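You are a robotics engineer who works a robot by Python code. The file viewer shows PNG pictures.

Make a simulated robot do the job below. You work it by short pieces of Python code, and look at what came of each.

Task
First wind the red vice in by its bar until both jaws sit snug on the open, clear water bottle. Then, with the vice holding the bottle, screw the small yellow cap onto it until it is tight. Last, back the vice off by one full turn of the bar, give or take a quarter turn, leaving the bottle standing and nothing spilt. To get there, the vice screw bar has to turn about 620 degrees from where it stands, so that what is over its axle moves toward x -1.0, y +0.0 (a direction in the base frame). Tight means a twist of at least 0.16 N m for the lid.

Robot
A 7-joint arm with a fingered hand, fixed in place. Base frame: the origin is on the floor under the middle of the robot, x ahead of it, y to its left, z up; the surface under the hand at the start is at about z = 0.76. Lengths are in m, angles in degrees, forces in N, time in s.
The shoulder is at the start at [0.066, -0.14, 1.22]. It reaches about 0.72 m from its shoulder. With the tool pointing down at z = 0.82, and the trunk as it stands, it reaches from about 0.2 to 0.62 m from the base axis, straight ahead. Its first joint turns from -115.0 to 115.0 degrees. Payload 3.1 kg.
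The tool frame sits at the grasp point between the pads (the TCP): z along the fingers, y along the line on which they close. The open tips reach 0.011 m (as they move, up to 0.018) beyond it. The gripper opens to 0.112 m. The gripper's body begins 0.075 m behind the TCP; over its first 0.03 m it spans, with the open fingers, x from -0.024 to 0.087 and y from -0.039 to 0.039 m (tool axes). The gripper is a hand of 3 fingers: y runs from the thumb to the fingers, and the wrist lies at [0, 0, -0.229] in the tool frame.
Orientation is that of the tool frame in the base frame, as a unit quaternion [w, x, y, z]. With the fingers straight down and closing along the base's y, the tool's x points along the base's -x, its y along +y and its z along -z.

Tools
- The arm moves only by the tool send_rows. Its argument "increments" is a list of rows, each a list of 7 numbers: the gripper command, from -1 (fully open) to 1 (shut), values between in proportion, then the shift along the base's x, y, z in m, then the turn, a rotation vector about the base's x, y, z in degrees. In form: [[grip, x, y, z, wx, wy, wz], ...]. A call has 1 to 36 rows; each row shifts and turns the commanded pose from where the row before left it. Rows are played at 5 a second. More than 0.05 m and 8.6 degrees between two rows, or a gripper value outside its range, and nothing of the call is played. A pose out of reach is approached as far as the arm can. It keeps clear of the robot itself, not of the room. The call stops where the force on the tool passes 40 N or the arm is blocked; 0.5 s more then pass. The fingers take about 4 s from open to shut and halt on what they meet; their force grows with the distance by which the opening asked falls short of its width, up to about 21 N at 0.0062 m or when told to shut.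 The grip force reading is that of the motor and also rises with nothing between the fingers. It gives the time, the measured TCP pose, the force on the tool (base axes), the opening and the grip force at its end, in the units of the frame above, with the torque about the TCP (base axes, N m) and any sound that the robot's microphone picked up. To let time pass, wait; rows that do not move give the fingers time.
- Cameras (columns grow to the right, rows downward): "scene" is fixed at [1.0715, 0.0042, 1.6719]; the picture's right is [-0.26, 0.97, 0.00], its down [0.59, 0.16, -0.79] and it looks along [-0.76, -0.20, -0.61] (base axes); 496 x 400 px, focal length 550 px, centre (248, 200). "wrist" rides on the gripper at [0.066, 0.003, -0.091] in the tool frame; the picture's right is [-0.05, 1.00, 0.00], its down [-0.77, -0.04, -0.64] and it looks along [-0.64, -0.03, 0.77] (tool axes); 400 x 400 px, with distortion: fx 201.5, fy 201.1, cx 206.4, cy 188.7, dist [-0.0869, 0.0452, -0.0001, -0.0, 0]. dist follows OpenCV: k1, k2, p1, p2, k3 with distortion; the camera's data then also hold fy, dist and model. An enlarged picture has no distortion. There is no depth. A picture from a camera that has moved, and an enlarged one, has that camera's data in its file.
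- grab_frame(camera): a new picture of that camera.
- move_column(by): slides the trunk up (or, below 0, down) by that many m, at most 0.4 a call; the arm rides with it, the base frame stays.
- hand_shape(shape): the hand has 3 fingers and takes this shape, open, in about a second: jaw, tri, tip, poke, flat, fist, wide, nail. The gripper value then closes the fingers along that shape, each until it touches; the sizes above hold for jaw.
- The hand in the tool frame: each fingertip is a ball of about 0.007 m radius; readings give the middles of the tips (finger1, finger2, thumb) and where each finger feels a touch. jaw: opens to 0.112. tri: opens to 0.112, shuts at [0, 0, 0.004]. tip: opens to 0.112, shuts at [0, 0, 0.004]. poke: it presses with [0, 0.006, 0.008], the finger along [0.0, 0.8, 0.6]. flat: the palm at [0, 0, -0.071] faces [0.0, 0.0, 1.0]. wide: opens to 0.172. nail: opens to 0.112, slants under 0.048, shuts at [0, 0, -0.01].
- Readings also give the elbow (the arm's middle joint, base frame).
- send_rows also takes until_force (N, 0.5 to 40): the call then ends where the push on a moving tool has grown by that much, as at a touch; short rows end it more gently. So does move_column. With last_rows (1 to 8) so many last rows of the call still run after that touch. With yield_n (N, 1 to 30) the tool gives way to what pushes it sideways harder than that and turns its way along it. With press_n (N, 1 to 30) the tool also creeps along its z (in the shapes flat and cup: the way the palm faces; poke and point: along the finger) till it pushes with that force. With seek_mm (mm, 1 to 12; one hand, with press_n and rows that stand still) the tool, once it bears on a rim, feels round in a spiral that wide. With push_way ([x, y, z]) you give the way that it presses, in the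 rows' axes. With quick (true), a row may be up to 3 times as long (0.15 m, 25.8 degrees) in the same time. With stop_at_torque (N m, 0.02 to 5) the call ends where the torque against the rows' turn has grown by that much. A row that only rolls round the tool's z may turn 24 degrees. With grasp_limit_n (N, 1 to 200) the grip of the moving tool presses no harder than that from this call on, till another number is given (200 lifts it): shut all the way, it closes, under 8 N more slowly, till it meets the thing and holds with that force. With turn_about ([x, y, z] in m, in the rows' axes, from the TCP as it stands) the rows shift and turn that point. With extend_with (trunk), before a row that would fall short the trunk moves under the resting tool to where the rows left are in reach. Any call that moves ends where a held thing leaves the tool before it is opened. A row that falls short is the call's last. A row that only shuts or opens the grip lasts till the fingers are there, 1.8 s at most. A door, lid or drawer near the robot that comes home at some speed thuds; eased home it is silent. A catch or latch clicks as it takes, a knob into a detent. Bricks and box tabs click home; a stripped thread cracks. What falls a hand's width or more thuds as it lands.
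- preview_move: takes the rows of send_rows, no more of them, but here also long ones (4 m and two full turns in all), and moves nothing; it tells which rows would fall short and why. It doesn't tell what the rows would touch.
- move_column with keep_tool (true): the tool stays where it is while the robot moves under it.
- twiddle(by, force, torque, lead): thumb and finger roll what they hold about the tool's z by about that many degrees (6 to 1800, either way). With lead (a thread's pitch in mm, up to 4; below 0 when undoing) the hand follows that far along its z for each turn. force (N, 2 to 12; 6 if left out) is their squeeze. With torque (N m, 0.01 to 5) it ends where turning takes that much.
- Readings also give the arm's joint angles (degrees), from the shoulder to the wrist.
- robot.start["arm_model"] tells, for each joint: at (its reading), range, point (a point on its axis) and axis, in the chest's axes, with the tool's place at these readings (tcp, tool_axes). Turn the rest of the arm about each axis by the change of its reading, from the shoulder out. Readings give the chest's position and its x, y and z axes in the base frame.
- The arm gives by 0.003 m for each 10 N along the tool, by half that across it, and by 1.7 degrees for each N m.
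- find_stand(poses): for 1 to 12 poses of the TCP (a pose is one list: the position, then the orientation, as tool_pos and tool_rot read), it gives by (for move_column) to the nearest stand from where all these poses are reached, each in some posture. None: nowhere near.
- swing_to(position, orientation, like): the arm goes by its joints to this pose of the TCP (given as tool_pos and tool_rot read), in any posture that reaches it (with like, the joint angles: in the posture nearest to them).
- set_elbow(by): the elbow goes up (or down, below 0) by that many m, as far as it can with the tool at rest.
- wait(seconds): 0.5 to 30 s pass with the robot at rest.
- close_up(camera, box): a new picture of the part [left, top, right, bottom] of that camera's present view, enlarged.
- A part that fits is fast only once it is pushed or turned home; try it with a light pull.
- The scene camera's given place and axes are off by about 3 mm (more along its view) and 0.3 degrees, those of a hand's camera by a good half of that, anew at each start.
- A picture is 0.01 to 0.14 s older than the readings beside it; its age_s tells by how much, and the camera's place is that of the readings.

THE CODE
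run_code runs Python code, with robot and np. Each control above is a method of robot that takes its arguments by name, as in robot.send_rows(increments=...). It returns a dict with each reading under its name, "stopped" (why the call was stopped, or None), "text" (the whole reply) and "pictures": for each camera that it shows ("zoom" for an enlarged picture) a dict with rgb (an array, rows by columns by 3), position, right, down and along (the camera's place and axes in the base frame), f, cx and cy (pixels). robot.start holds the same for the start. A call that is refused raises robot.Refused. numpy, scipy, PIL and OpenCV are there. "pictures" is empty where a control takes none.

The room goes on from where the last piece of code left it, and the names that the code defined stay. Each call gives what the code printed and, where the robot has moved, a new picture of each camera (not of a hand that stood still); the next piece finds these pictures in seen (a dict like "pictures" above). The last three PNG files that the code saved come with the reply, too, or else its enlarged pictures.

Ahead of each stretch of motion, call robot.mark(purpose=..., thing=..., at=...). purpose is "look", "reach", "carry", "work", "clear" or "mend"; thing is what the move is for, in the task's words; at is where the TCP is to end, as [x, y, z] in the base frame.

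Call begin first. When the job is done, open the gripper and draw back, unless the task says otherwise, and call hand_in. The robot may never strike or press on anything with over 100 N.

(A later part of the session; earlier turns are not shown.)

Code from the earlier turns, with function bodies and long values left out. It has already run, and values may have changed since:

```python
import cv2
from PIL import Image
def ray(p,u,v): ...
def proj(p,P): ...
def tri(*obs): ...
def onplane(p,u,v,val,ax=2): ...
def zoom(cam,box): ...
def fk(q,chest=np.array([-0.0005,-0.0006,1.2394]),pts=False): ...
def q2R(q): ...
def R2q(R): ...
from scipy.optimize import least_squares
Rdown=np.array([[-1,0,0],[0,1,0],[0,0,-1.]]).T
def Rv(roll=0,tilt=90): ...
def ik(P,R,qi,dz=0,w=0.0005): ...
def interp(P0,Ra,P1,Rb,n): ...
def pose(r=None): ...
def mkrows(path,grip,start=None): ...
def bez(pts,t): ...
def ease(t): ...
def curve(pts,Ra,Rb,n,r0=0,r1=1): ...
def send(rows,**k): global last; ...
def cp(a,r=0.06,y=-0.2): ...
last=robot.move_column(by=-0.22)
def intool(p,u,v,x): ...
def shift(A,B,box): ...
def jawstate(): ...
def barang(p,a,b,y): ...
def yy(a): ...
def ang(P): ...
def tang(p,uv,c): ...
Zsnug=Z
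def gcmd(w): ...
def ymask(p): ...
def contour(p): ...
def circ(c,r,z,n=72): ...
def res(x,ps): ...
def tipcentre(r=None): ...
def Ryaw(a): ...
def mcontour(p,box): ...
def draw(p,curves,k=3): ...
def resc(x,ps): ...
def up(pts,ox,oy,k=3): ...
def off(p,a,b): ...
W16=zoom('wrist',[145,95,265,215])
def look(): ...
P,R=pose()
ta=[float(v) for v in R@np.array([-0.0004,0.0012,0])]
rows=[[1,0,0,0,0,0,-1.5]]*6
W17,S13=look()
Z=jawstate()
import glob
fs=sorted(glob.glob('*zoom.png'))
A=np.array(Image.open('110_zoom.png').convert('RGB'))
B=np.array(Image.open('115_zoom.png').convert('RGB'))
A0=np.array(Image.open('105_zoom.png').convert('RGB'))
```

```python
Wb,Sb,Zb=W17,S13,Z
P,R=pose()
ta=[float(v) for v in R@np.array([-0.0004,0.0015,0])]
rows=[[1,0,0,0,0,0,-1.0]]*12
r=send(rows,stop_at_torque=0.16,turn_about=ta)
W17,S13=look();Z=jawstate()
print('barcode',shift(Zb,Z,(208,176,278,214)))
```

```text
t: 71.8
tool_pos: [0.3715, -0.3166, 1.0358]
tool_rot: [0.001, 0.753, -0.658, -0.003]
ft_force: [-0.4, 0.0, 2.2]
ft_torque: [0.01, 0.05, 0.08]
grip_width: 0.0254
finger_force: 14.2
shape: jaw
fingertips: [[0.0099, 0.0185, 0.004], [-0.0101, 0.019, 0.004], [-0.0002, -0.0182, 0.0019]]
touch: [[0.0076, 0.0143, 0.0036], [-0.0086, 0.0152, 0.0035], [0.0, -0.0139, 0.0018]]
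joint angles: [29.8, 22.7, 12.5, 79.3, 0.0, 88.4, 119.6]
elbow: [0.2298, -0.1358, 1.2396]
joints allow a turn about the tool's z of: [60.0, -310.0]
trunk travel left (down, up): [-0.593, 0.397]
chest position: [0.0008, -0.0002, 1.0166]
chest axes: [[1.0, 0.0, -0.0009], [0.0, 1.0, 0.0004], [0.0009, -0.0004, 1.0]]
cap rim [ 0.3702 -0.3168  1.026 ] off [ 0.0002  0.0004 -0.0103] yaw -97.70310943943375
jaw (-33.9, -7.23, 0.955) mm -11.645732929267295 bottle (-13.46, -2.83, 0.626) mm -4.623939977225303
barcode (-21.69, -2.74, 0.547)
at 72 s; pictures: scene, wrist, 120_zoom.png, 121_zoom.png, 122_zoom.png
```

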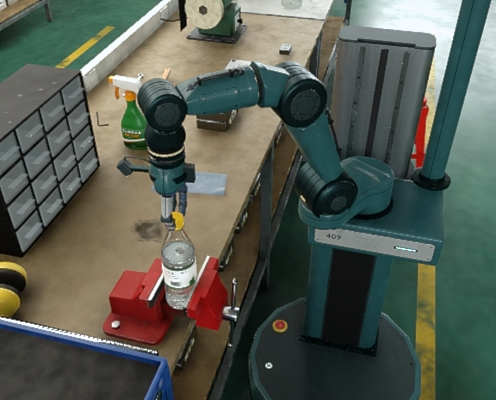

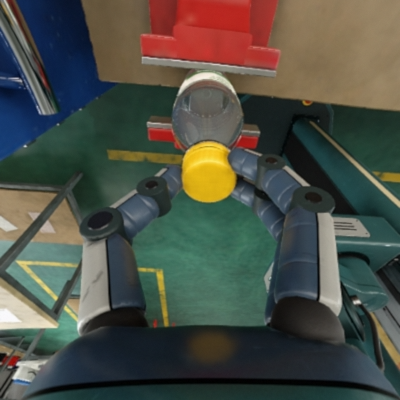

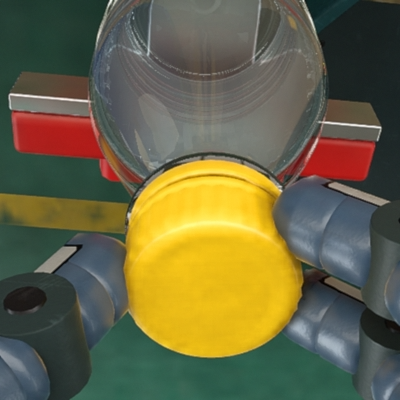

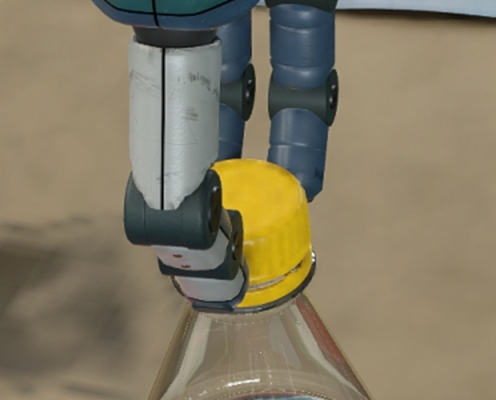

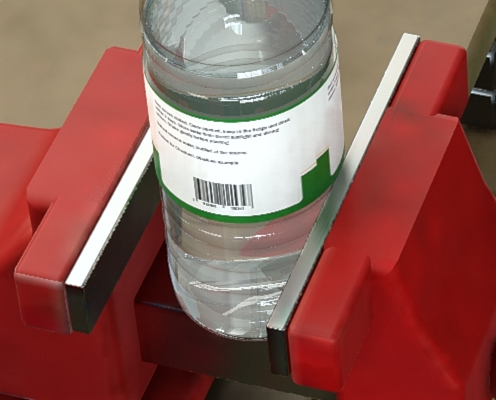

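```python
print('left edge',shift(Zsnug,Z,(130,20,152,90)),'right edge',shift(Zsnug,Z,(322,5,350,50)),'bottom',shift(Zsnug,Z,(175,300,262,350)))
Wc2,Sc2,Zc2=W17,S13,Z
P,R=pose()
ta=[float(v) for v in R@np.array([-0.0004,0.0015,0])]
rows=[[1,0,0,0,0,0,-0.8]]*7+[[1,0,0,0,0,0,0]]*2
r=send(rows,stop_at_torque=0.16,turn_about=ta)
W17,S13=look();Z=jawstate()
print('barcode',shift(Zc2,Z,(188,172,258,214)))
print('left edge',shift(Zsnug,Z,(130,20,152,90)),'right edge',shift(Zsnug,Z,(322,5,350,50)),'bottom',shift(Zsnug,Z,(175,300,262,350)))
```

```text
left edge (0.85, -0.07, 0.899) right edge (0.8, 0.85, 0.931) bottom (-1.3, 0.23, 0.988)
t: 74.6
tool_pos: [0.3719, -0.3176, 1.0371]
tool_rot: [0.0, 0.721, -0.693, -0.004]
ft_force: [-1.1, -1.4, 1.7]
mean force: [-0.8, -1.61, 2.0]
ft_torque: [-0.04, 0.1, 0.15]
grip_width: 0.0254
finger_force: 14.8
shape: jaw
fingertips: [[0.0106, 0.0194, 0.0044], [-0.0101, 0.019, 0.004], [-0.0002, -0.0182, 0.0019]]
touch: [[0.0075, 0.0144, 0.0036], [-0.0082, 0.0153, 0.0046], [0.0002, -0.0145, 0.002]]
joint angles: [29.1, 23.6, 13.0, 78.6, -0.1, 88.7, 125.0]
elbow: [0.2353, -0.1333, 1.2383]
joints allow a turn about the tool's z of: [50.0, -320.0]
trunk travel left (down, up): [-0.593, 0.397]
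chest position: [0.0004, -0.0005, 1.0166]
chest axes: [[1.0, 0.0, -0.0006], [0.0, 1.0, 0.0007], [0.0006, -0.0007, 1.0]]
cap rim [ 0.3705 -0.3176  1.0273] off [ 0.0005 -0.0004 -0.009 ] yaw -92.26792732998918
jaw (-33.9, -7.2, 0.957) mm -11.645732929267295 bottle (-12.84, -2.8, 0.602) mm -4.410950171439294
barcode (-6.1, -1.6, 0.862)
left edge (0.15, -0.99, 0.926) right edge (0.24, -0.51, 0.909) bottom (0.01, -0.81, 0.99)
at 75 s; pictures: scene, wrist, 125_zoom.png, 126_zoom.png, 127_zoom.png
```

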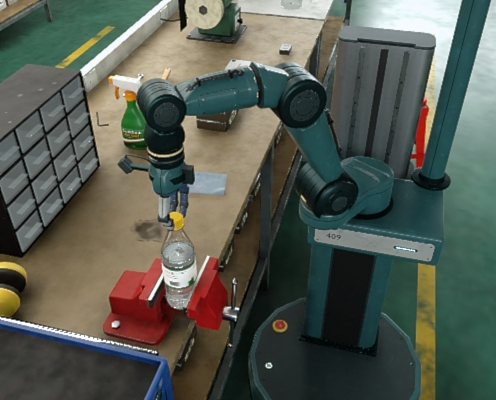

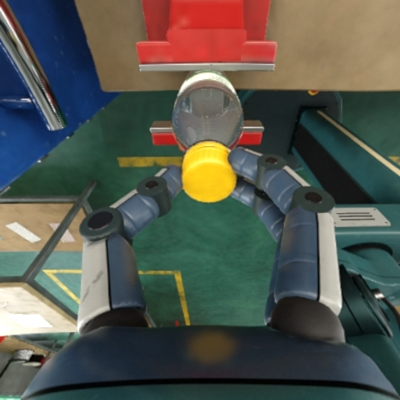

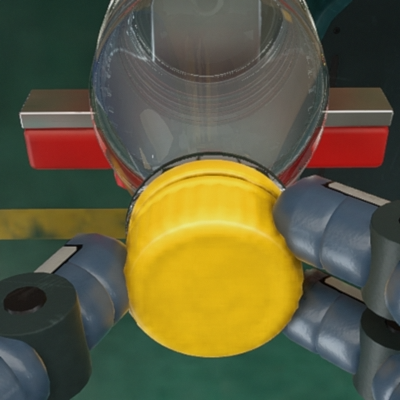

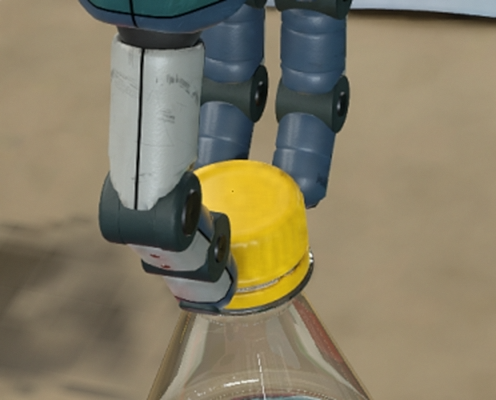

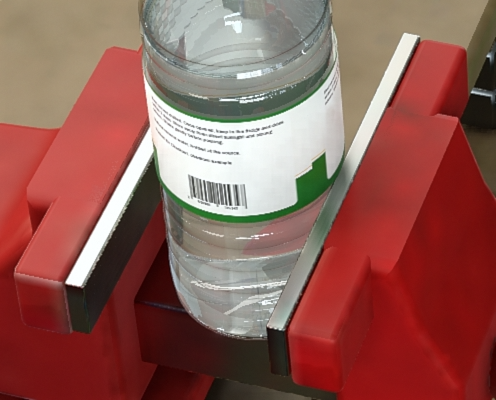

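```python
Wc3,Sc3,Zc3=W17,S13,Z
P,R=pose()
ta=[float(v) for v in R@np.array([-0.0004,0.0015,0])]
rows=[[1,0,0,0,0,0,-0.6]]*5
r=send(rows,stop_at_torque=0.09,turn_about=ta)
W17,S13=look();Z=jawstate()
print('barcode',shift(Zc3,Z,(184,170,252,214)))
for i in range(6):
    g_=robot.grab_frame(camera='wrist');print({k:v for k,v in g_.items() if k in('t','ft_torque','text')})
    if 'ft_torque' not in g_: break
```

```text
t: 75.9
tool_pos: [0.3715, -0.3179, 1.0372]
tool_rot: [0.001, -0.703, 0.711, 0.002]
ft_force: [-0.5, -1.1, 1.8]
ft_torque: [0.01, 0.08, 0.14]
grip_width: 0.0257
finger_force: 14.3
shape: jaw
fingertips: [[0.0106, 0.0194, 0.0044], [-0.0101, 0.0194, 0.0042], [-0.0002, -0.0182, 0.0019]]
touch: [[0.0072, 0.0144, 0.0046], [-0.0086, 0.0163, 0.0039], [0.0011, -0.0139, 0.0031]]
joint angles: [28.8, 24.3, 12.8, 78.9, 0.1, 88.4, 127.5]
elbow: [0.2341, -0.1368, 1.2378]
joints allow a turn about the tool's z of: [50.0, -320.0]
trunk travel left (down, up): [-0.593, 0.397]
chest position: [0.0005, -0.0004, 1.0166]
chest axes: [[1.0, 0.0, -0.0007], [0.0, 1.0, 0.0006], [0.0007, -0.0006, 1.0]]
cap rim [ 0.3702 -0.3178  1.0274] off [ 0.0002 -0.0006 -0.0089] yaw -89.35150674786475
jaw (-33.9, -7.23, 0.955) mm -11.645732929267295 bottle (-13.61, -3.05, 0.599) mm -4.675469768947725
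barcode (-1.09, -0.7, 0.973)
{'text': 'taken'}
at 76 s; pictures: scene, wrist, 130_zoom.png, 131_zoom.png, 132_zoom.png
```

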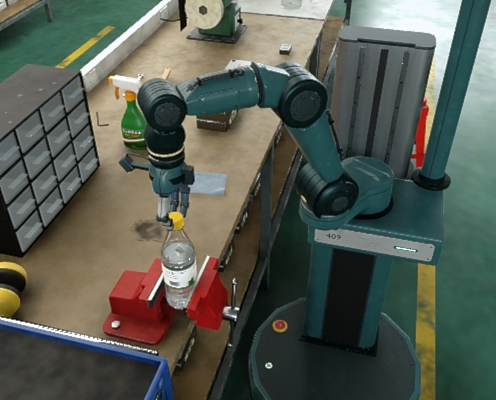

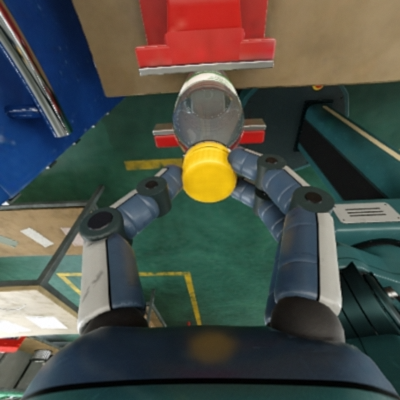

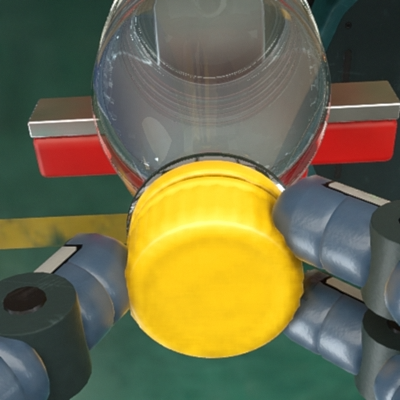

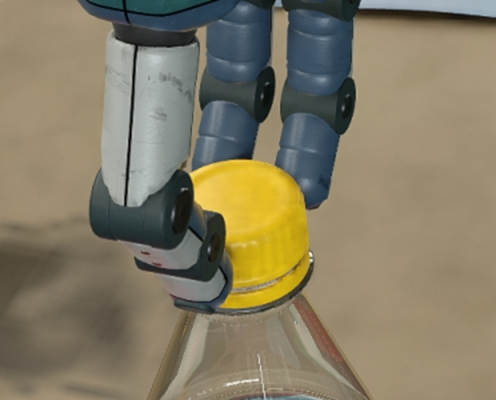

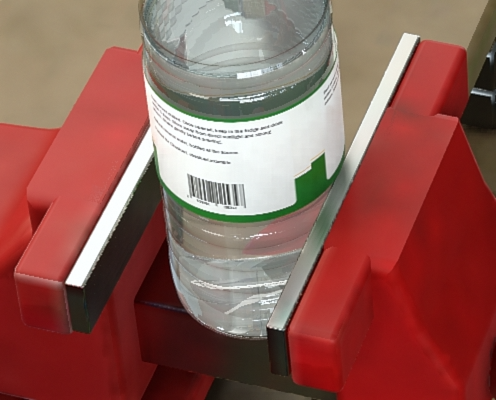

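```python
def enh(p):
    x=p['rgb'][150:375,110:320].astype(np.float32);g=x[...,1]+x[...,2]*0.5
    g=cv2.GaussianBlur(g,(0,0),1.0);d=g-cv2.GaussianBlur(g,(0,0),5)
    return cv2.resize(np.clip(128+d*14,0,255).astype(np.uint8),None,fx=2.2,fy=2.2,interpolation=cv2.INTER_CUBIC)
Image.fromarray(np.vstack([np.hstack([enh(W16),enh(Wb),enh(Wc2)]),np.hstack([enh(Wc3),enh(W17),enh(W17)*0])])).save('a.png')
Image.fromarray(np.hstack([cv2.resize(p['rgb'][130:380,100:330],None,fx=2.4,fy=2.4,interpolation=cv2.INTER_CUBIC) for p in(Wc2,Wc3,W17)])).save('b.png')
```

```text
at 76 s; pictures: a.png, b.png
```

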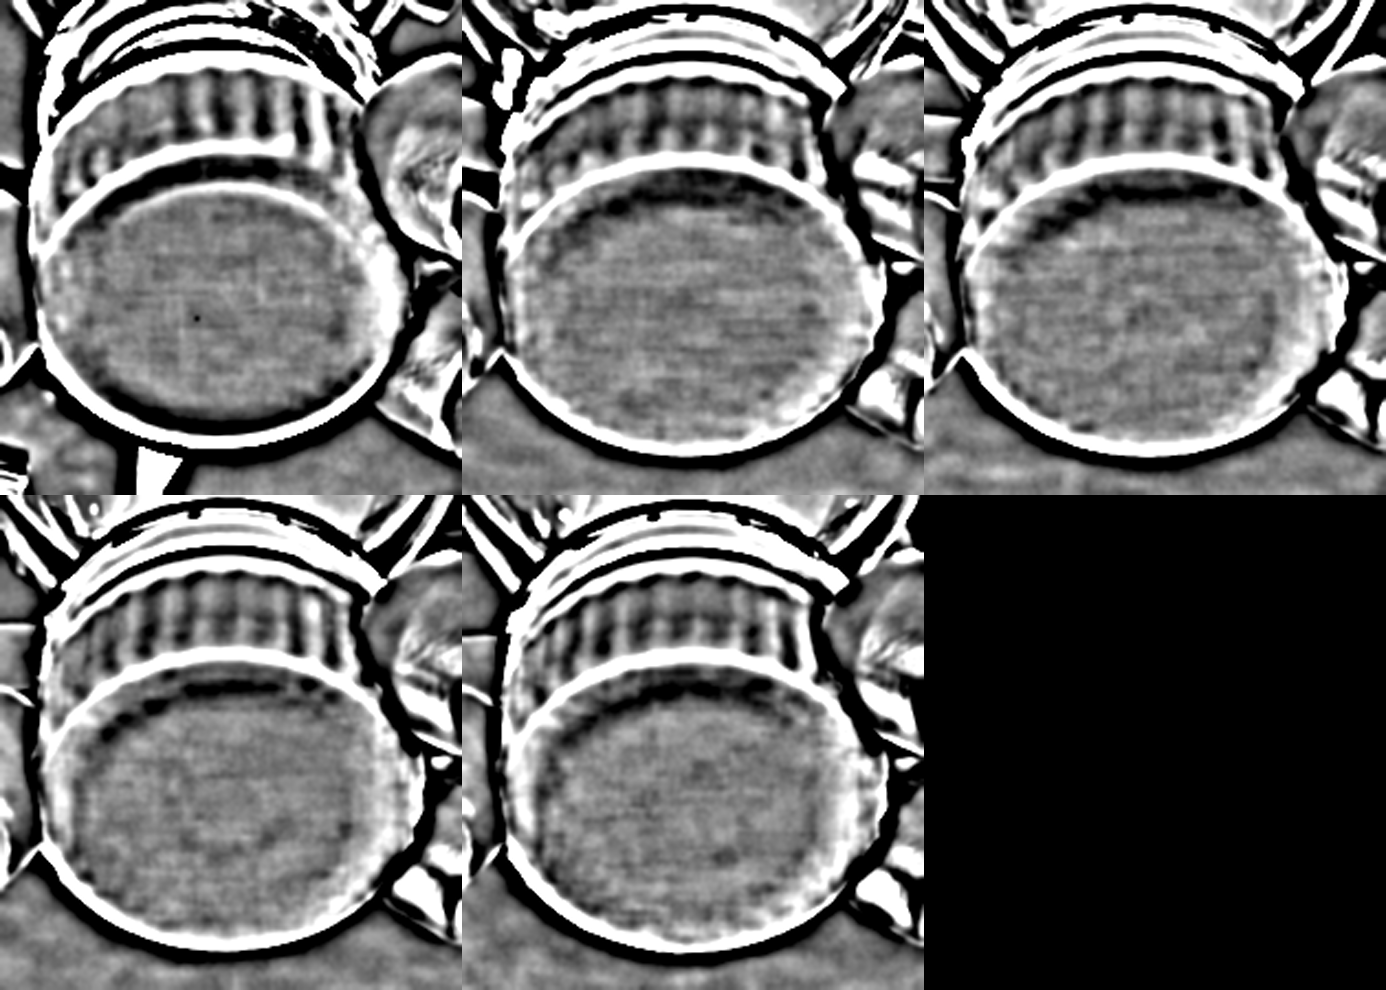

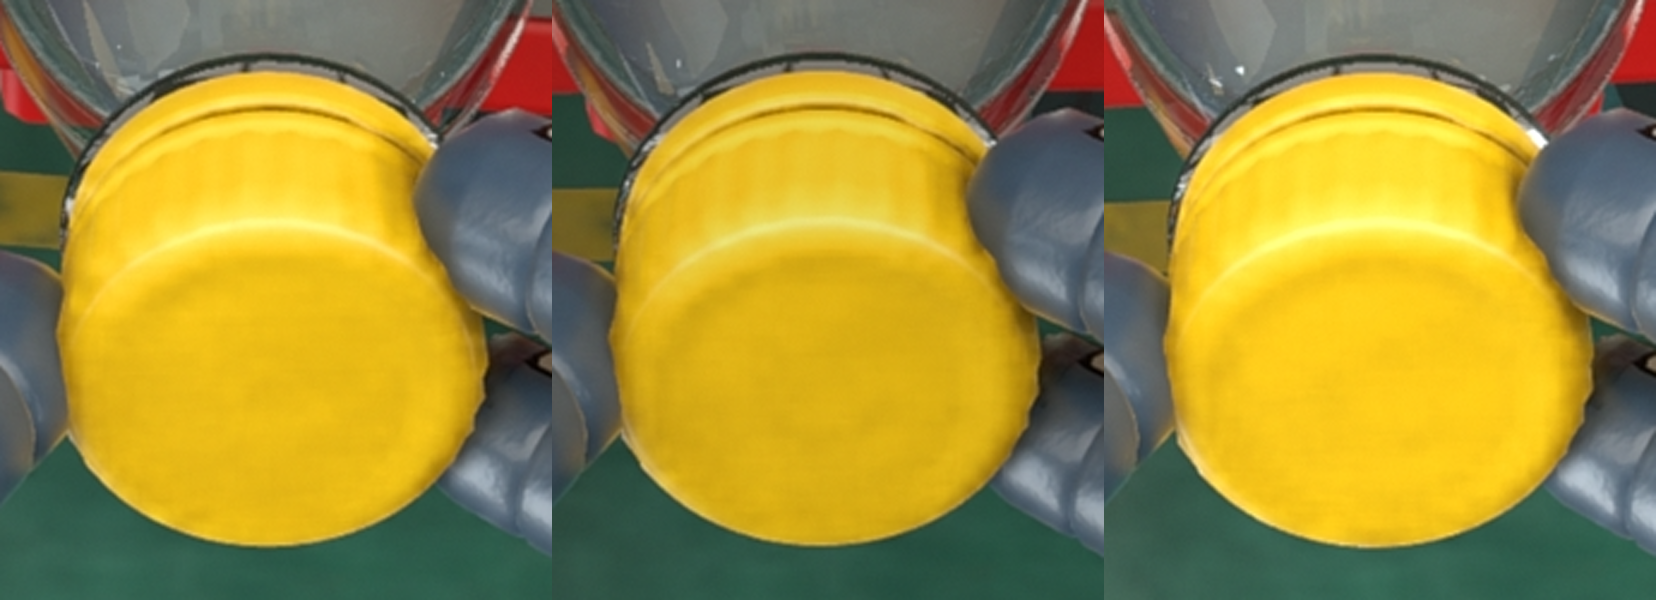

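```python
def meantorque(n=4):
    global last
    T=[last['ft_torque']]
    for i in range(n):
        last=robot.wait(seconds=0.5);T.append(last['ft_torque'])
    T=np.array(T);print('tz',T[:,2],'mean',T.mean(0))
Wc4,Sc4,Zc4=W17,S13,Z
P,R=pose()
ta=[float(v) for v in R@np.array([-0.0004,0.0015,0])]
rows=[[1,0,0,0,0,0,0]]*3+[[1,0,0,0,0,0,-1.2]]*5
r=send(rows,stop_at_torque=0.11,turn_about=ta,press_n=6,grasp_limit_n=20)
meantorque(3)
W17,S13=look();Z=jawstate()
print('barcode',shift(Zc4,Z,(184,170,252,214)))
```

```text
t: 77.8
tool_pos: [0.3706, -0.3188, 1.0349]
tool_rot: [-0.002, -0.665, 0.747, 0.001]
ft_force: [-1.1, -3.1, 7.4]
ft_torque: [-0.05, 0.1, 0.13]
grip_width: 0.0253
finger_force: 19.9
shape: jaw
fingertips: [[0.0092, 0.0166, 0.0035], [-0.0101, 0.0194, 0.0042], [-0.0002, -0.0182, 0.0019]]
touch: [[0.0073, 0.0145, 0.0036], [-0.009, 0.0159, 0.004], [-0.0013, -0.0133, 0.0016]]
joint angles: [27.9, 25.5, 13.2, 78.6, -0.2, 88.2, 133.3]
elbow: [0.2301, -0.1339, 1.236]
joints allow a turn about the tool's z of: [40.0, -320.0]
trunk travel left (down, up): [-0.593, 0.397]
chest position: [0.0001, -0.0004, 1.0166]
chest axes: [[1.0, -0.0001, -0.0002], [0.0001, 1.0, 0.0006], [0.0002, -0.0006, 1.0]]
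tz [0.13 0.07 0.04 0.03] mean [-0.0175  0.1125  0.0675]
cap rim [ 0.3691 -0.319   1.025 ] off [-0.0009 -0.0018 -0.0113] yaw -83.02943681929419
jaw (-33.91, -7.24, 0.955) mm -11.649168248715455 bottle (-14.07, -4.48, 0.558) mm -4.833494463563151
barcode (-4.25, -2.53, 0.875)
at 79 s; pictures: scene, wrist, 139_zoom.png, 140_zoom.png, 141_zoom.png
```

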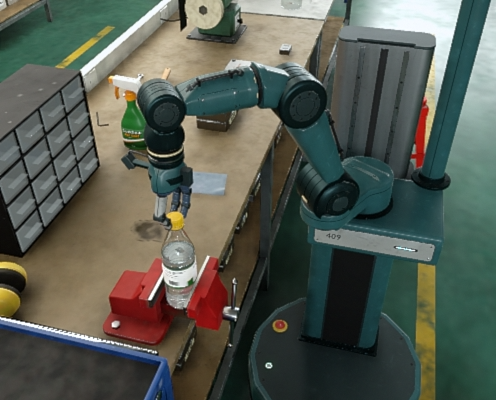

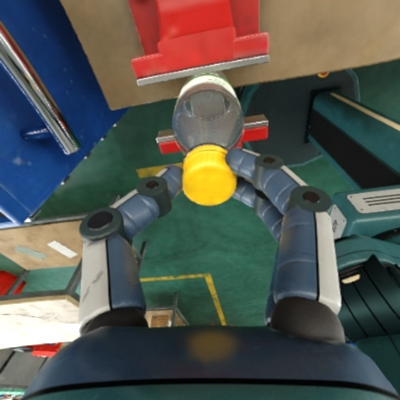

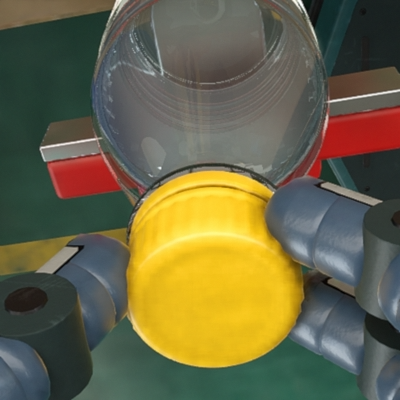

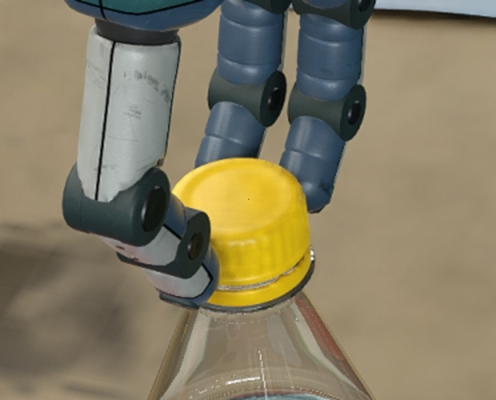

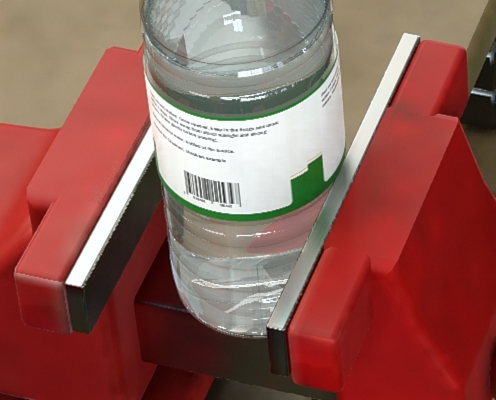

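```python
def capfit(p):
    m=ymask(p);mm=np.zeros_like(m);mm[165:380,100:320]=m[165:380,100:320]
    cs,_=cv2.findContours(mm,cv2.RETR_EXTERNAL,cv2.CHAIN_APPROX_NONE);c=max(cs,key=cv2.contourArea)[:,0,:].astype(float)
    c=c[c[:,1]>275]
    s=least_squares(lambda x:res([x[0],x[1],1.0262,1.0388,0.0153],[(p,np.repeat(c,2,0))]),[0.37,-0.317],diff_step=1e-4,x_scale=1e-3)
    return s.x
def ribs(p):
    c=capfit(p);d=p['position'][:2]-c;a0=np.arctan2(d[1],d[0])
    a=a0+np.radians(np.linspace(-42,30,289));g=p['rgb'].astype(np.float32);g=g[...,1]+0.5*g[...,2]
    prof=0
    for z in np.linspace(1.030,1.036,13):
        uv=proj(p,np.c_[c[0]+0.0153*np.cos(a),c[1]+0.0153*np.sin(a),np.full(len(a),z)]).astype(np.float32)
        prof=prof+cv2.remap(g,uv[:,0][None],uv[:,1][None],cv2.INTER_LINEAR)[0]
    from scipy.ndimage import gaussian_filter1d as gf
    return c,np.degrees(a),(gf(prof,3)-gf(prof,24))/13
def label(p):
    a=np.radians(np.linspace(-55,85,561));zs=np.linspace(0.945,0.895,100)
    A,Zs=np.meshgrid(a,zs)
    X=np.c_[0.3685+0.0315*np.cos(A.ravel()),-0.3195+0.0315*np.sin(A.ravel()),Zs.ravel()]
    uv=proj(p,X).astype(np.float32)
    return {'rgb':cv2.remap(p['rgb'],uv[:,0].reshape(A.shape),uv[:,1].reshape(A.shape),cv2.INTER_LINEAR)}
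L0=label(Zsnug)
for nm,p,z in(('b',Wb,Zb),('c2',Wc2,Zc2),('c3',Wc3,Zc3),('c4',Wc4,Zc4),('now',W17,Z)):
    c,a,pr=ribs(p)
    amp={N:np.sum(pr*np.hanning(len(a))*np.exp(-1j*N*np.radians(a))) for N in(28,30,32,36)}
    print(nm,c,{N:round(abs(v)) for N,v in amp.items()},'phase30',round(-np.degrees(np.angle(amp[30]))/30,1),'phase32',round(-np.degrees(np.angle(amp[32]))/32,1),'bottle',shift(L0,label(z),(230,15,450,85))[0]/4)
Image.fromarray(np.vstack([label(z)['rgb'] for z in(Zsnug,Zb,Zc2,Zc3,Zc4,Z)])).save('a.png')
Image.fromarray(np.hstack([enh(Wc3),enh(Wc4),enh(W17)])).save('b.png')
```

```text
b [ 0.3672 -0.3139] {28: 62, 30: 96, 32: 161, 36: 186} phase30 5.0 phase32 0.4 bottle -11.125
c2 [ 0.3688 -0.3152] {28: 143, 30: 72, 32: 127, 36: 226} phase30 3.6 phase32 -0.2 bottle -24.4425
c3 [ 0.3692 -0.3156] {28: 66, 30: 44, 32: 164, 36: 255} phase30 2.4 phase32 -3.7 bottle -28.525
c4 [ 0.3682 -0.3149] {28: 36, 30: 64, 32: 173, 36: 227} phase30 2.4 phase32 -4.2 bottle -29.1675
now [ 0.3693 -0.3159] {28: 98, 30: 102, 32: 203, 36: 291} phase30 1.2 phase32 4.7 bottle -31.91
at 79 s; pictures: a.png, b.png
```

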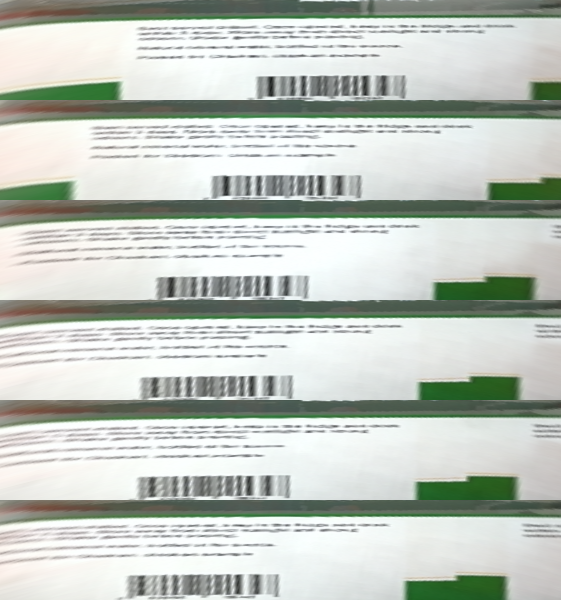

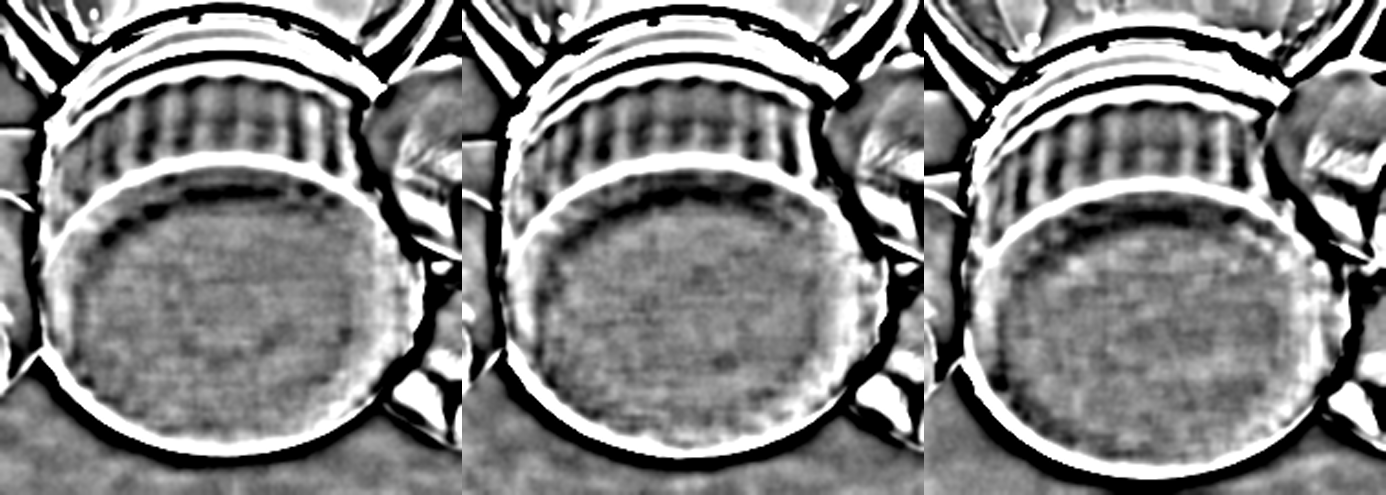

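```python
Wc5,Sc5,Zc5=W17,S13,Z
P,R=pose()
ta=[float(v) for v in R@np.array([-0.001,0.0015,0])]
rows=[[1,0,0,0,0,0,-6]]*2
r=send(rows,stop_at_torque=0.2,turn_about=ta)
W17,S13=look();Z=jawstate()
for nm,p,z in(('b',Wb,Zb),('c2',Wc2,Zc2),('c3',Wc3,Zc3),('c4',Wc4,Zc4),('c5',Wc5,Zc5),('now',W17,Z)):
    c,a,pr=ribs(p);v=np.sum(pr*np.hanning(len(a))*np.exp(-1j*36*np.radians(a)))
    print(nm,c,'cap phase',round(-np.degrees(np.angle(v))/36,1),'bottle',shift(L0,label(z),(230,15,450,85))[0]/4)
```

```text
t: 80.4
tool_pos: [0.3703, -0.3197, 1.0349]
tool_rot: [-0.002, -0.601, 0.799, 0.003]
ft_force: [-0.8, -0.5, 3.1]
ft_torque: [0.01, 0.09, -0.02]
grip_width: 0.0252
finger_force: 19.8
shape: jaw
fingertips: [[0.0092, 0.0166, 0.0035], [-0.0101, 0.0194, 0.0042], [-0.0003, -0.0185, 0.0013]]
touch: [[0.0071, 0.0129, 0.0042], [-0.0088, 0.0163, 0.0039], [-0.0013, -0.0136, 0.0023]]
joint angles: [26.9, 27.1, 13.9, 77.5, -0.2, 88.8, 142.1]
elbow: [0.2375, -0.1369, 1.2374]
joints allow a turn about the tool's z of: [30.0, -330.0]
trunk travel left (down, up): [-0.593, 0.397]
chest position: [0.0004, 0.0003, 1.0171]
chest axes: [[1.0, 0.0002, -0.0007], [-0.0002, 1.0, 0.0004], [0.0007, -0.0004, 1.0]]
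stopped in row 2: the torque grew by the amount asked; the commanded pose is now the measured one
cap rim [ 0.369  -0.3193  1.0251] off [-0.001  -0.0021 -0.0112] yaw -73.90017085017963
jaw (-33.9, -7.21, 0.955) mm -11.645732929267295 bottle (-11.72, -3.25, 0.553) mm -4.026194393245213
b [ 0.3672 -0.3139] cap phase 1.8 bottle -11.125
c2 [ 0.3688 -0.3152] cap phase 0.3 bottle -24.4425
c3 [ 0.3692 -0.3156] cap phase -4.0 bottle -28.525
c4 [ 0.3682 -0.3149] cap phase 4.9 bottle -29.1675
c5 [ 0.3693 -0.3159] cap phase 2.0 bottle -31.91
now [ 0.3691 -0.3151] cap phase 4.8 bottle -39.84
at 80 s; pictures: scene, wrist, 144_zoom.png, 145_zoom.png, 146_zoom.png
```

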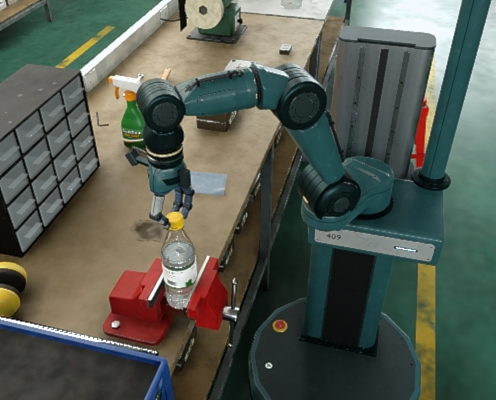

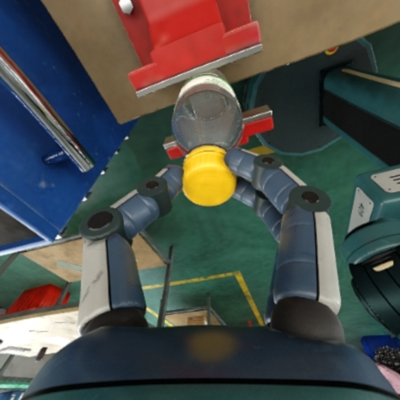

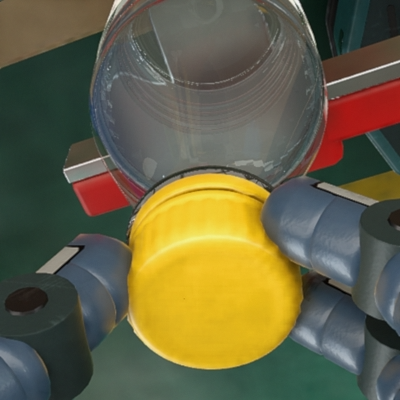

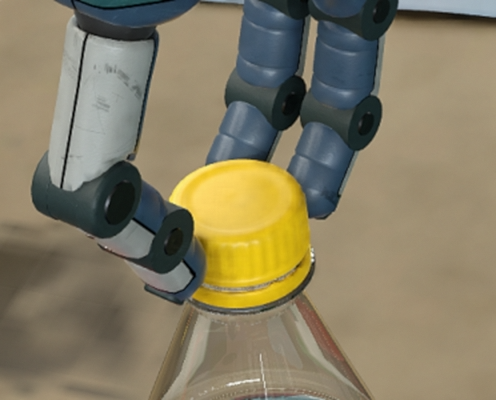

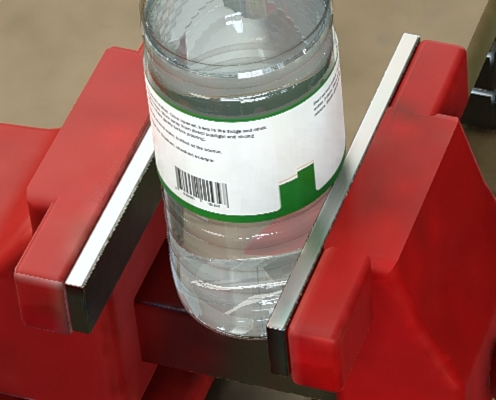

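```python
robot.mark(purpose='clear',thing='small yellow cap',at=[0.370,-0.315,1.07])
g=gcmd(0.048)
rows=[[g,0,0,0,0,0,0],[g,0,0,0.004,0,0,0],[g,0,0,0.009,0,0,0],[g,0,0.001,0.011,0,0,0],[g,0,0.004,0.010,0,0,0]]
r=send(rows)
S14=zoom('scene',[145,192,207,242])
P,R=pose()
yaw=np.degrees(np.arctan2((Rdown.T@R)[1,0],(Rdown.T@R)[0,0]))+360
RB=Rv(125);a0=-50
pre=cp(a0,y=-0.175)
n=30
pts=[P,P+[0,0.05,0.025],[0.35,-0.12,1.05],[0.325,-0.10,0.86],pre]
path=[]
for t in np.linspace(0,1,n+1)[1:]:
    e=ease(min(1,t/0.95));path.append((bez(pts,ease(t)),Rv(yaw+(125-yaw)*e,90*e)))
gs=gcmd(0.004)
rows=mkrows(path,[g]*7+[gs]*(n-7))
print(np.abs(np.array(rows)).max(0),np.linalg.norm(np.array(rows)[:,4:],axis=1).max())
for Pp,Rp in path[1::3]: print(Pp,Rp[:,2],Pp+Rp@[0.087,0,-0.09])
print(robot.preview_move(increments=rows)['text'])
```

```text
t: 82.8
tool_pos: [0.3726, -0.3156, 1.0695]
tool_rot: [-0.001, -0.601, 0.799, 0.001]
ft_force: [-0.1, -0.1, 0.5]
ft_torque: [0.01, 0.01, -0.04]
grip_width: 0.0474
finger_force: 0.0
shape: jaw
fingertips: [[0.0105, 0.0296, 0.0045], [-0.0099, 0.0299, 0.0044], [-0.0001, -0.0303, 0.0032]]
joint angles: [28.1, 24.9, 14.4, 68.1, -0.1, 97.6, 143.1]
elbow: [0.2383, -0.1375, 1.238]
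joints allow a turn about the tool's z of: [30.0, -330.0]
trunk travel left (down, up): [-0.593, 0.397]
chest position: [0.0007, 0.0001, 1.0172]
chest axes: [[1.0, 0.0, -0.0011], [0.0, 1.0, 0.0005], [0.0011, -0.0005, 1.0]]
[0.9286 0.003  0.013  0.0158 3.9407 5.8886 5.892 ] 8.088928141615117
[ 0.3724 -0.3068  1.0728] [ 0.     -0.0661 -0.9978] [ 0.3583 -0.3865  1.1683]
[ 0.3708 -0.2847  1.075 ] [ 0.     -0.2005 -0.9797] [ 0.3778 -0.3516  1.1806]
[ 0.3669 -0.2523  1.0689] [ 0.     -0.3629 -0.9318] [ 0.3994 -0.2948  1.182 ]
[ 0.3605 -0.2141  1.0496] [ 0.     -0.5344 -0.8452] [ 0.4184 -0.2209  1.1604]
[ 0.3522 -0.1775  1.016 ] [ 0.     -0.6948 -0.7192] [ 0.4295 -0.1437  1.1085]
[ 0.3432 -0.1503  0.9717] [ 0.     -0.8268 -0.5625] [ 0.4297 -0.0812  1.0302]
[ 0.3351 -0.1374  0.9249] [ 0.     -0.9202 -0.3914] [ 0.4196 -0.0465  0.9411]
[ 0.3291 -0.1394  0.8851] [ 0.     -0.9741 -0.2261] [ 0.4031 -0.0415  0.861 ]
[ 0.3255 -0.1525  0.8589] [ 0.     -0.9963 -0.0859] [ 0.3857 -0.0574  0.8041]
[ 0.3242 -0.1697  0.8474] [ 0. -1. -0.] [ 0.3741 -0.0797  0.7762]
every row is in reach
fingertips at the last pose, as now bent (base frame): [[0.352, -0.179, 0.854], [0.341, -0.179, 0.87], [0.296, -0.178, 0.827]]
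at 83 s; pictures: scene, wrist, 149_zoom.png
```

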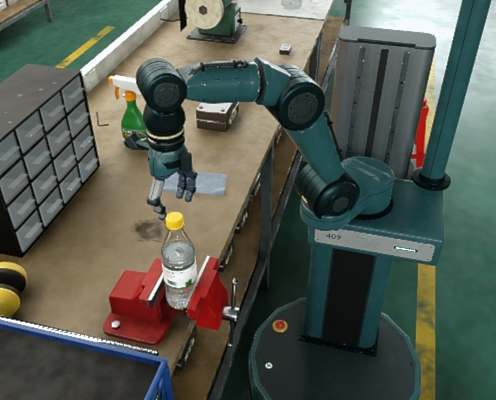

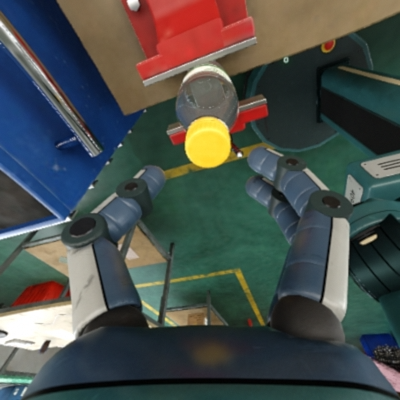

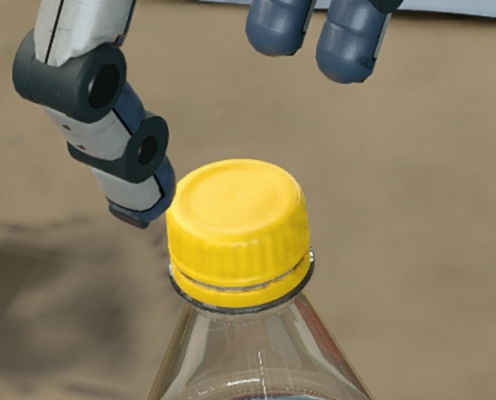

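```python
robot.mark(purpose='reach',thing='vice screw bar',at=[float(v) for v in cp(a0,y=-0.212)])
r=send(rows)
Z=jawstate()
S15=zoom('scene',[190,260,280,360])
def yb2(a): return -0.2125+0.006*max(0,a+38)/360
aend=-16+385-22
path=[(cp(a0,y=-0.184),RB),(cp(a0,y=-0.197),RB),(cp(a0+1,y=-0.207),RB),(cp(a0+3,y=-0.212),RB)]
path+=[(cp(a,y=yb2(a)),RB) for a in(-43,-39,-35,-30,-23,-14)]
path+=[(cp(a,y=yb2(a)),RB) for a in np.linspace(-3,140,13)]
rows=mkrows(path,gs)
full=path+[(cp(a,y=yb2(a)),RB) for a in np.linspace(160,aend,10)]
print(robot.preview_move(increments=mkrows(full,gs))['text'])
```

```text
t: 89.9
tool_pos: [0.3221, -0.1747, 0.8443]
tool_rot: [0.627, 0.628, 0.326, -0.326]
ft_force: [0.8, -0.3, 0.2]
ft_torque: [0.01, 0.01, 0.0]
grip_width: 0.0043
finger_force: 0.1
shape: jaw
fingertips: [[0.0098, 0.0076, 0.0043], [-0.0104, 0.0083, 0.0042], [-0.0001, -0.0095, 0.0028]]
joint angles: [-63.8, 84.0, 68.1, 124.8, -109.6, 94.3, 137.3]
elbow: [0.339, 0.0474, 1.0728]
joints allow a turn about the tool's z of: [50.0, -330.0]
trunk travel left (down, up): [-0.593, 0.397]
chest position: [0.0008, 0.0023, 1.016]
chest axes: [[1.0, 0.0, -0.0009], [0.0, 1.0, -0.0017], [0.0009, 0.0017, 1.0]]
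jaw (-33.88, -7.2, 0.955) mm -11.638862290370973 bottle (3.92, -8.35, 0.544) mm 1.3466452236792859
every row is in reach
fingertips at the last pose, as now bent (base frame): [[0.369, -0.21, 0.863], [0.357, -0.21, 0.879], [0.348, -0.209, 0.861]]
at 90 s; pictures: scene, wrist, 153_zoom.png, 154_zoom.png
```

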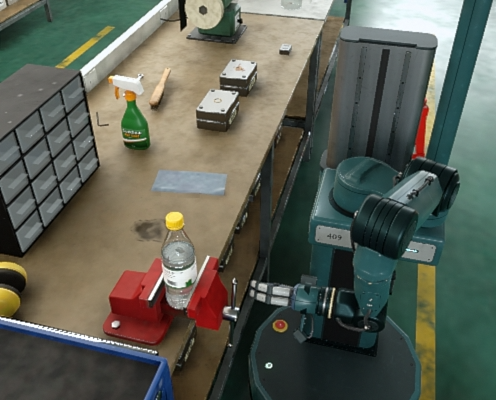

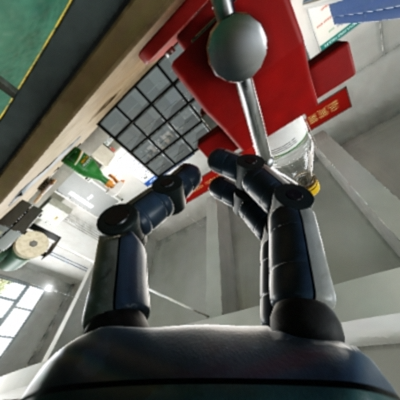

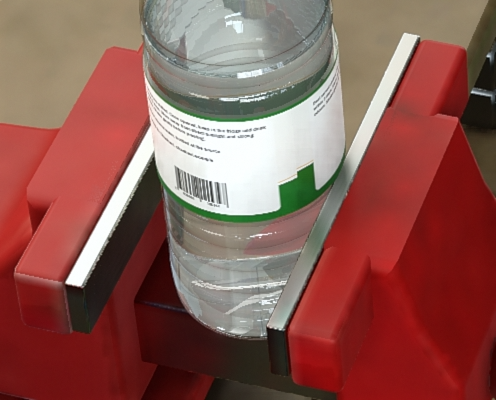

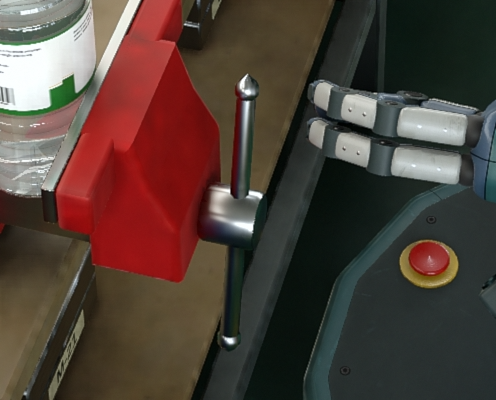

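```python
aend=342
robot.mark(purpose='work',thing='vice screw bar',at=[float(v) for v in cp(aend,y=yb2(aend))])
path=[(cp(-52,y=-0.184),RB),(cp(-52,y=-0.197),RB),(cp(-51,y=-0.207),RB),(cp(-48,y=-0.212),RB)]
path+=[(cp(a,y=yb2(a)),RB) for a in[-43,-38,-31,-21]+list(np.linspace(-8,326,25))+[335,340,aend]]
rows=mkrows(path,gs);print(len(rows))
r=send(rows)
Z=jawstate()
S16=zoom('scene',[190,260,280,360])
```

```text
36
t: 97.6
tool_pos: [0.3517, -0.206, 0.8642]
tool_rot: [0.626, 0.628, 0.326, -0.327]
ft_force: [-1.3, 1.1, 0.0]
ft_torque: [-0.03, -0.01, 0.07]
grip_width: 0.0047
finger_force: 0.0
shape: jaw
fingertips: [[0.01, 0.0135, 0.006], [-0.0102, 0.0092, 0.004], [0.0006, -0.0109, 0.0038]]
touch: [[0.0142, 0.0292, -0.0036], -, -]
joint angles: [-54.1, 77.9, 63.0, 124.7, -113.6, 93.0, 132.1]
elbow: [0.3484, 0.0223, 1.093]
joints allow a turn about the tool's z of: [60.0, -320.0]
trunk travel left (down, up): [-0.593, 0.397]
chest position: [0.0013, 0.0019, 1.0174]
chest axes: [[1.0, -0.0002, -0.0008], [0.0002, 1.0, -0.0018], [0.0008, 0.0018, 1.0]]
jaw (-15.15, -3.31, 0.956) mm -5.204508963964588 bottle (22.89, -4.72, 0.545) mm 7.863446216841545
at 98 s; pictures: scene, wrist, 158_zoom.png, 159_zoom.png
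```

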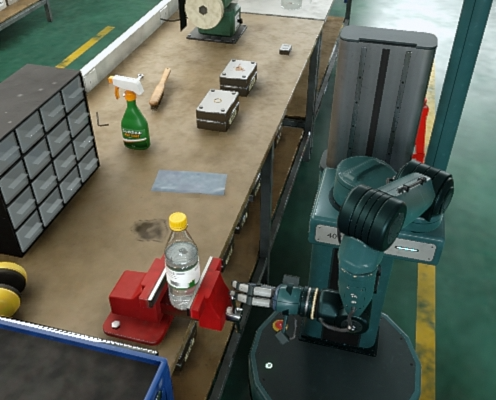

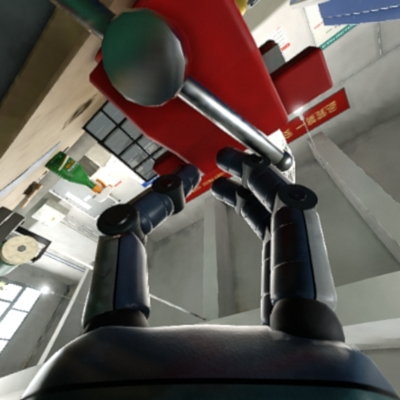

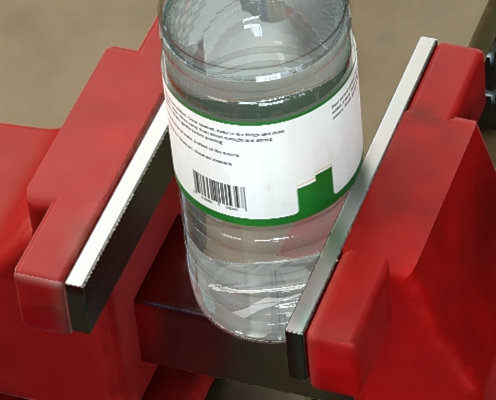

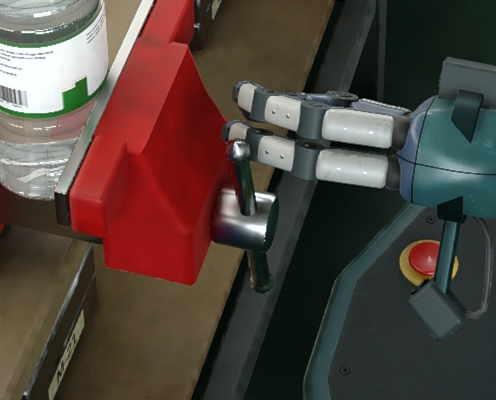

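```python
P,R=pose()
robot.mark(purpose='clear',thing='vice screw bar',at=[float(v) for v in P+[-0.01,0.10,0.04]])
offs=[(-0.004,0.004,-0.001),(-0.008,0.015,-0.001),(-0.01,0.032,0.002),(-0.01,0.05,0.009),(-0.01,0.067,0.018),(-0.01,0.081,0.027),(-0.01,0.092,0.034),(-0.01,0.098,0.038),(-0.01,0.10,0.04)]
rows=mkrows([(P+np.array(o),RB) for o in offs],[gs]*4+[-1]*5)+[[-1,0,0,0,0,0,0]]*2
pv=robot.preview_move(increments=rows)['text'];print(pv)
if pv.startswith('every'): r=send(rows)
Z=jawstate()
S17=zoom('scene',[190,260,280,360])
S18=zoom('scene',[90,200,270,380])
S19=zoom('scene',[148,195,210,245])
```

```text
every row is in reach
fingertips at the last pose, as now bent (base frame): [[0.358, -0.113, 0.904], [0.343, -0.111, 0.918], [0.333, -0.111, 0.899]]
t: 100.0
tool_pos: [0.34, -0.1065, 0.9057]
tool_rot: [0.627, 0.627, 0.327, -0.327]
ft_force: [0.4, -0.1, 0.0]
mean force: [0.47, 0.18, 0.29]
ft_torque: [-0.01, 0.01, -0.02]
grip_width: 0.1112
finger_force: 0.1
shape: jaw
fingertips: [[0.0111, 0.0632, 0.0039], [-0.0103, 0.0641, 0.0042], [0.0001, -0.0629, 0.0033]]
joint angles: [-67.6, 69.8, 52.5, 131.1, -92.3, 90.0, 128.5]
elbow: [0.3175, 0.1206, 1.1348]
joints allow a turn about the tool's z of: [60.0, -310.0]
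trunk travel left (down, up): [-0.593, 0.397]
chest position: [0.0017, 0.0009, 1.0169]
chest axes: [[1.0, 0.0, -0.0009], [0.0, 1.0, -0.0022], [0.0009, 0.0022, 1.0]]
jaw (-15.15, -3.31, 0.957) mm -5.204508963964588 bottle (22.87, -4.69, 0.546) mm 7.856575577945223
at 100 s; pictures: scene, wrist, 164_zoom.png, 165_zoom.png, 166_zoom.png
```

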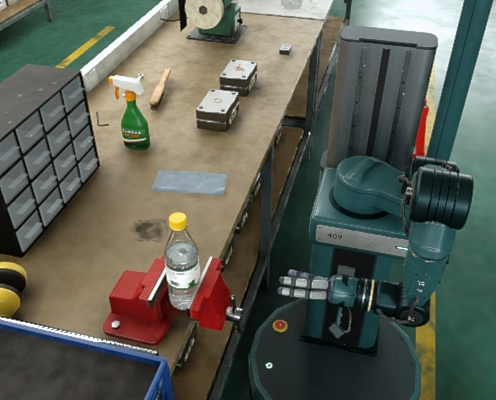

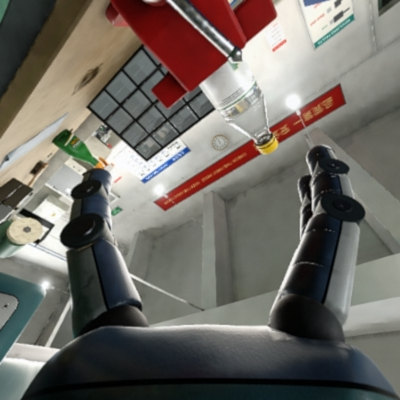

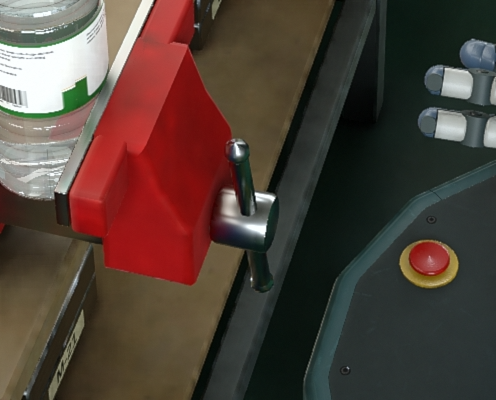

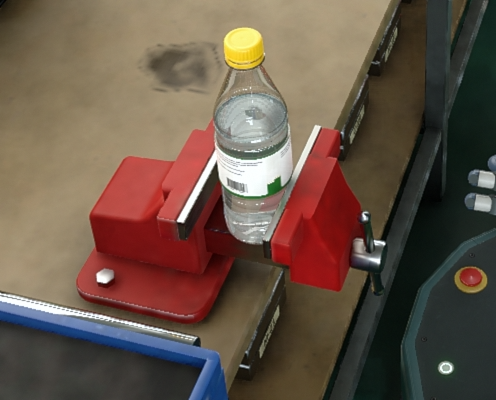

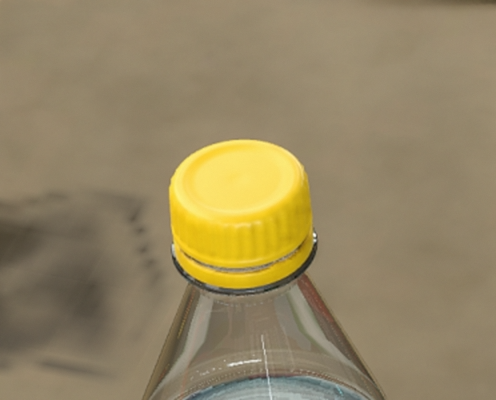

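Request:
hand_in()

```text
Handed in.
```

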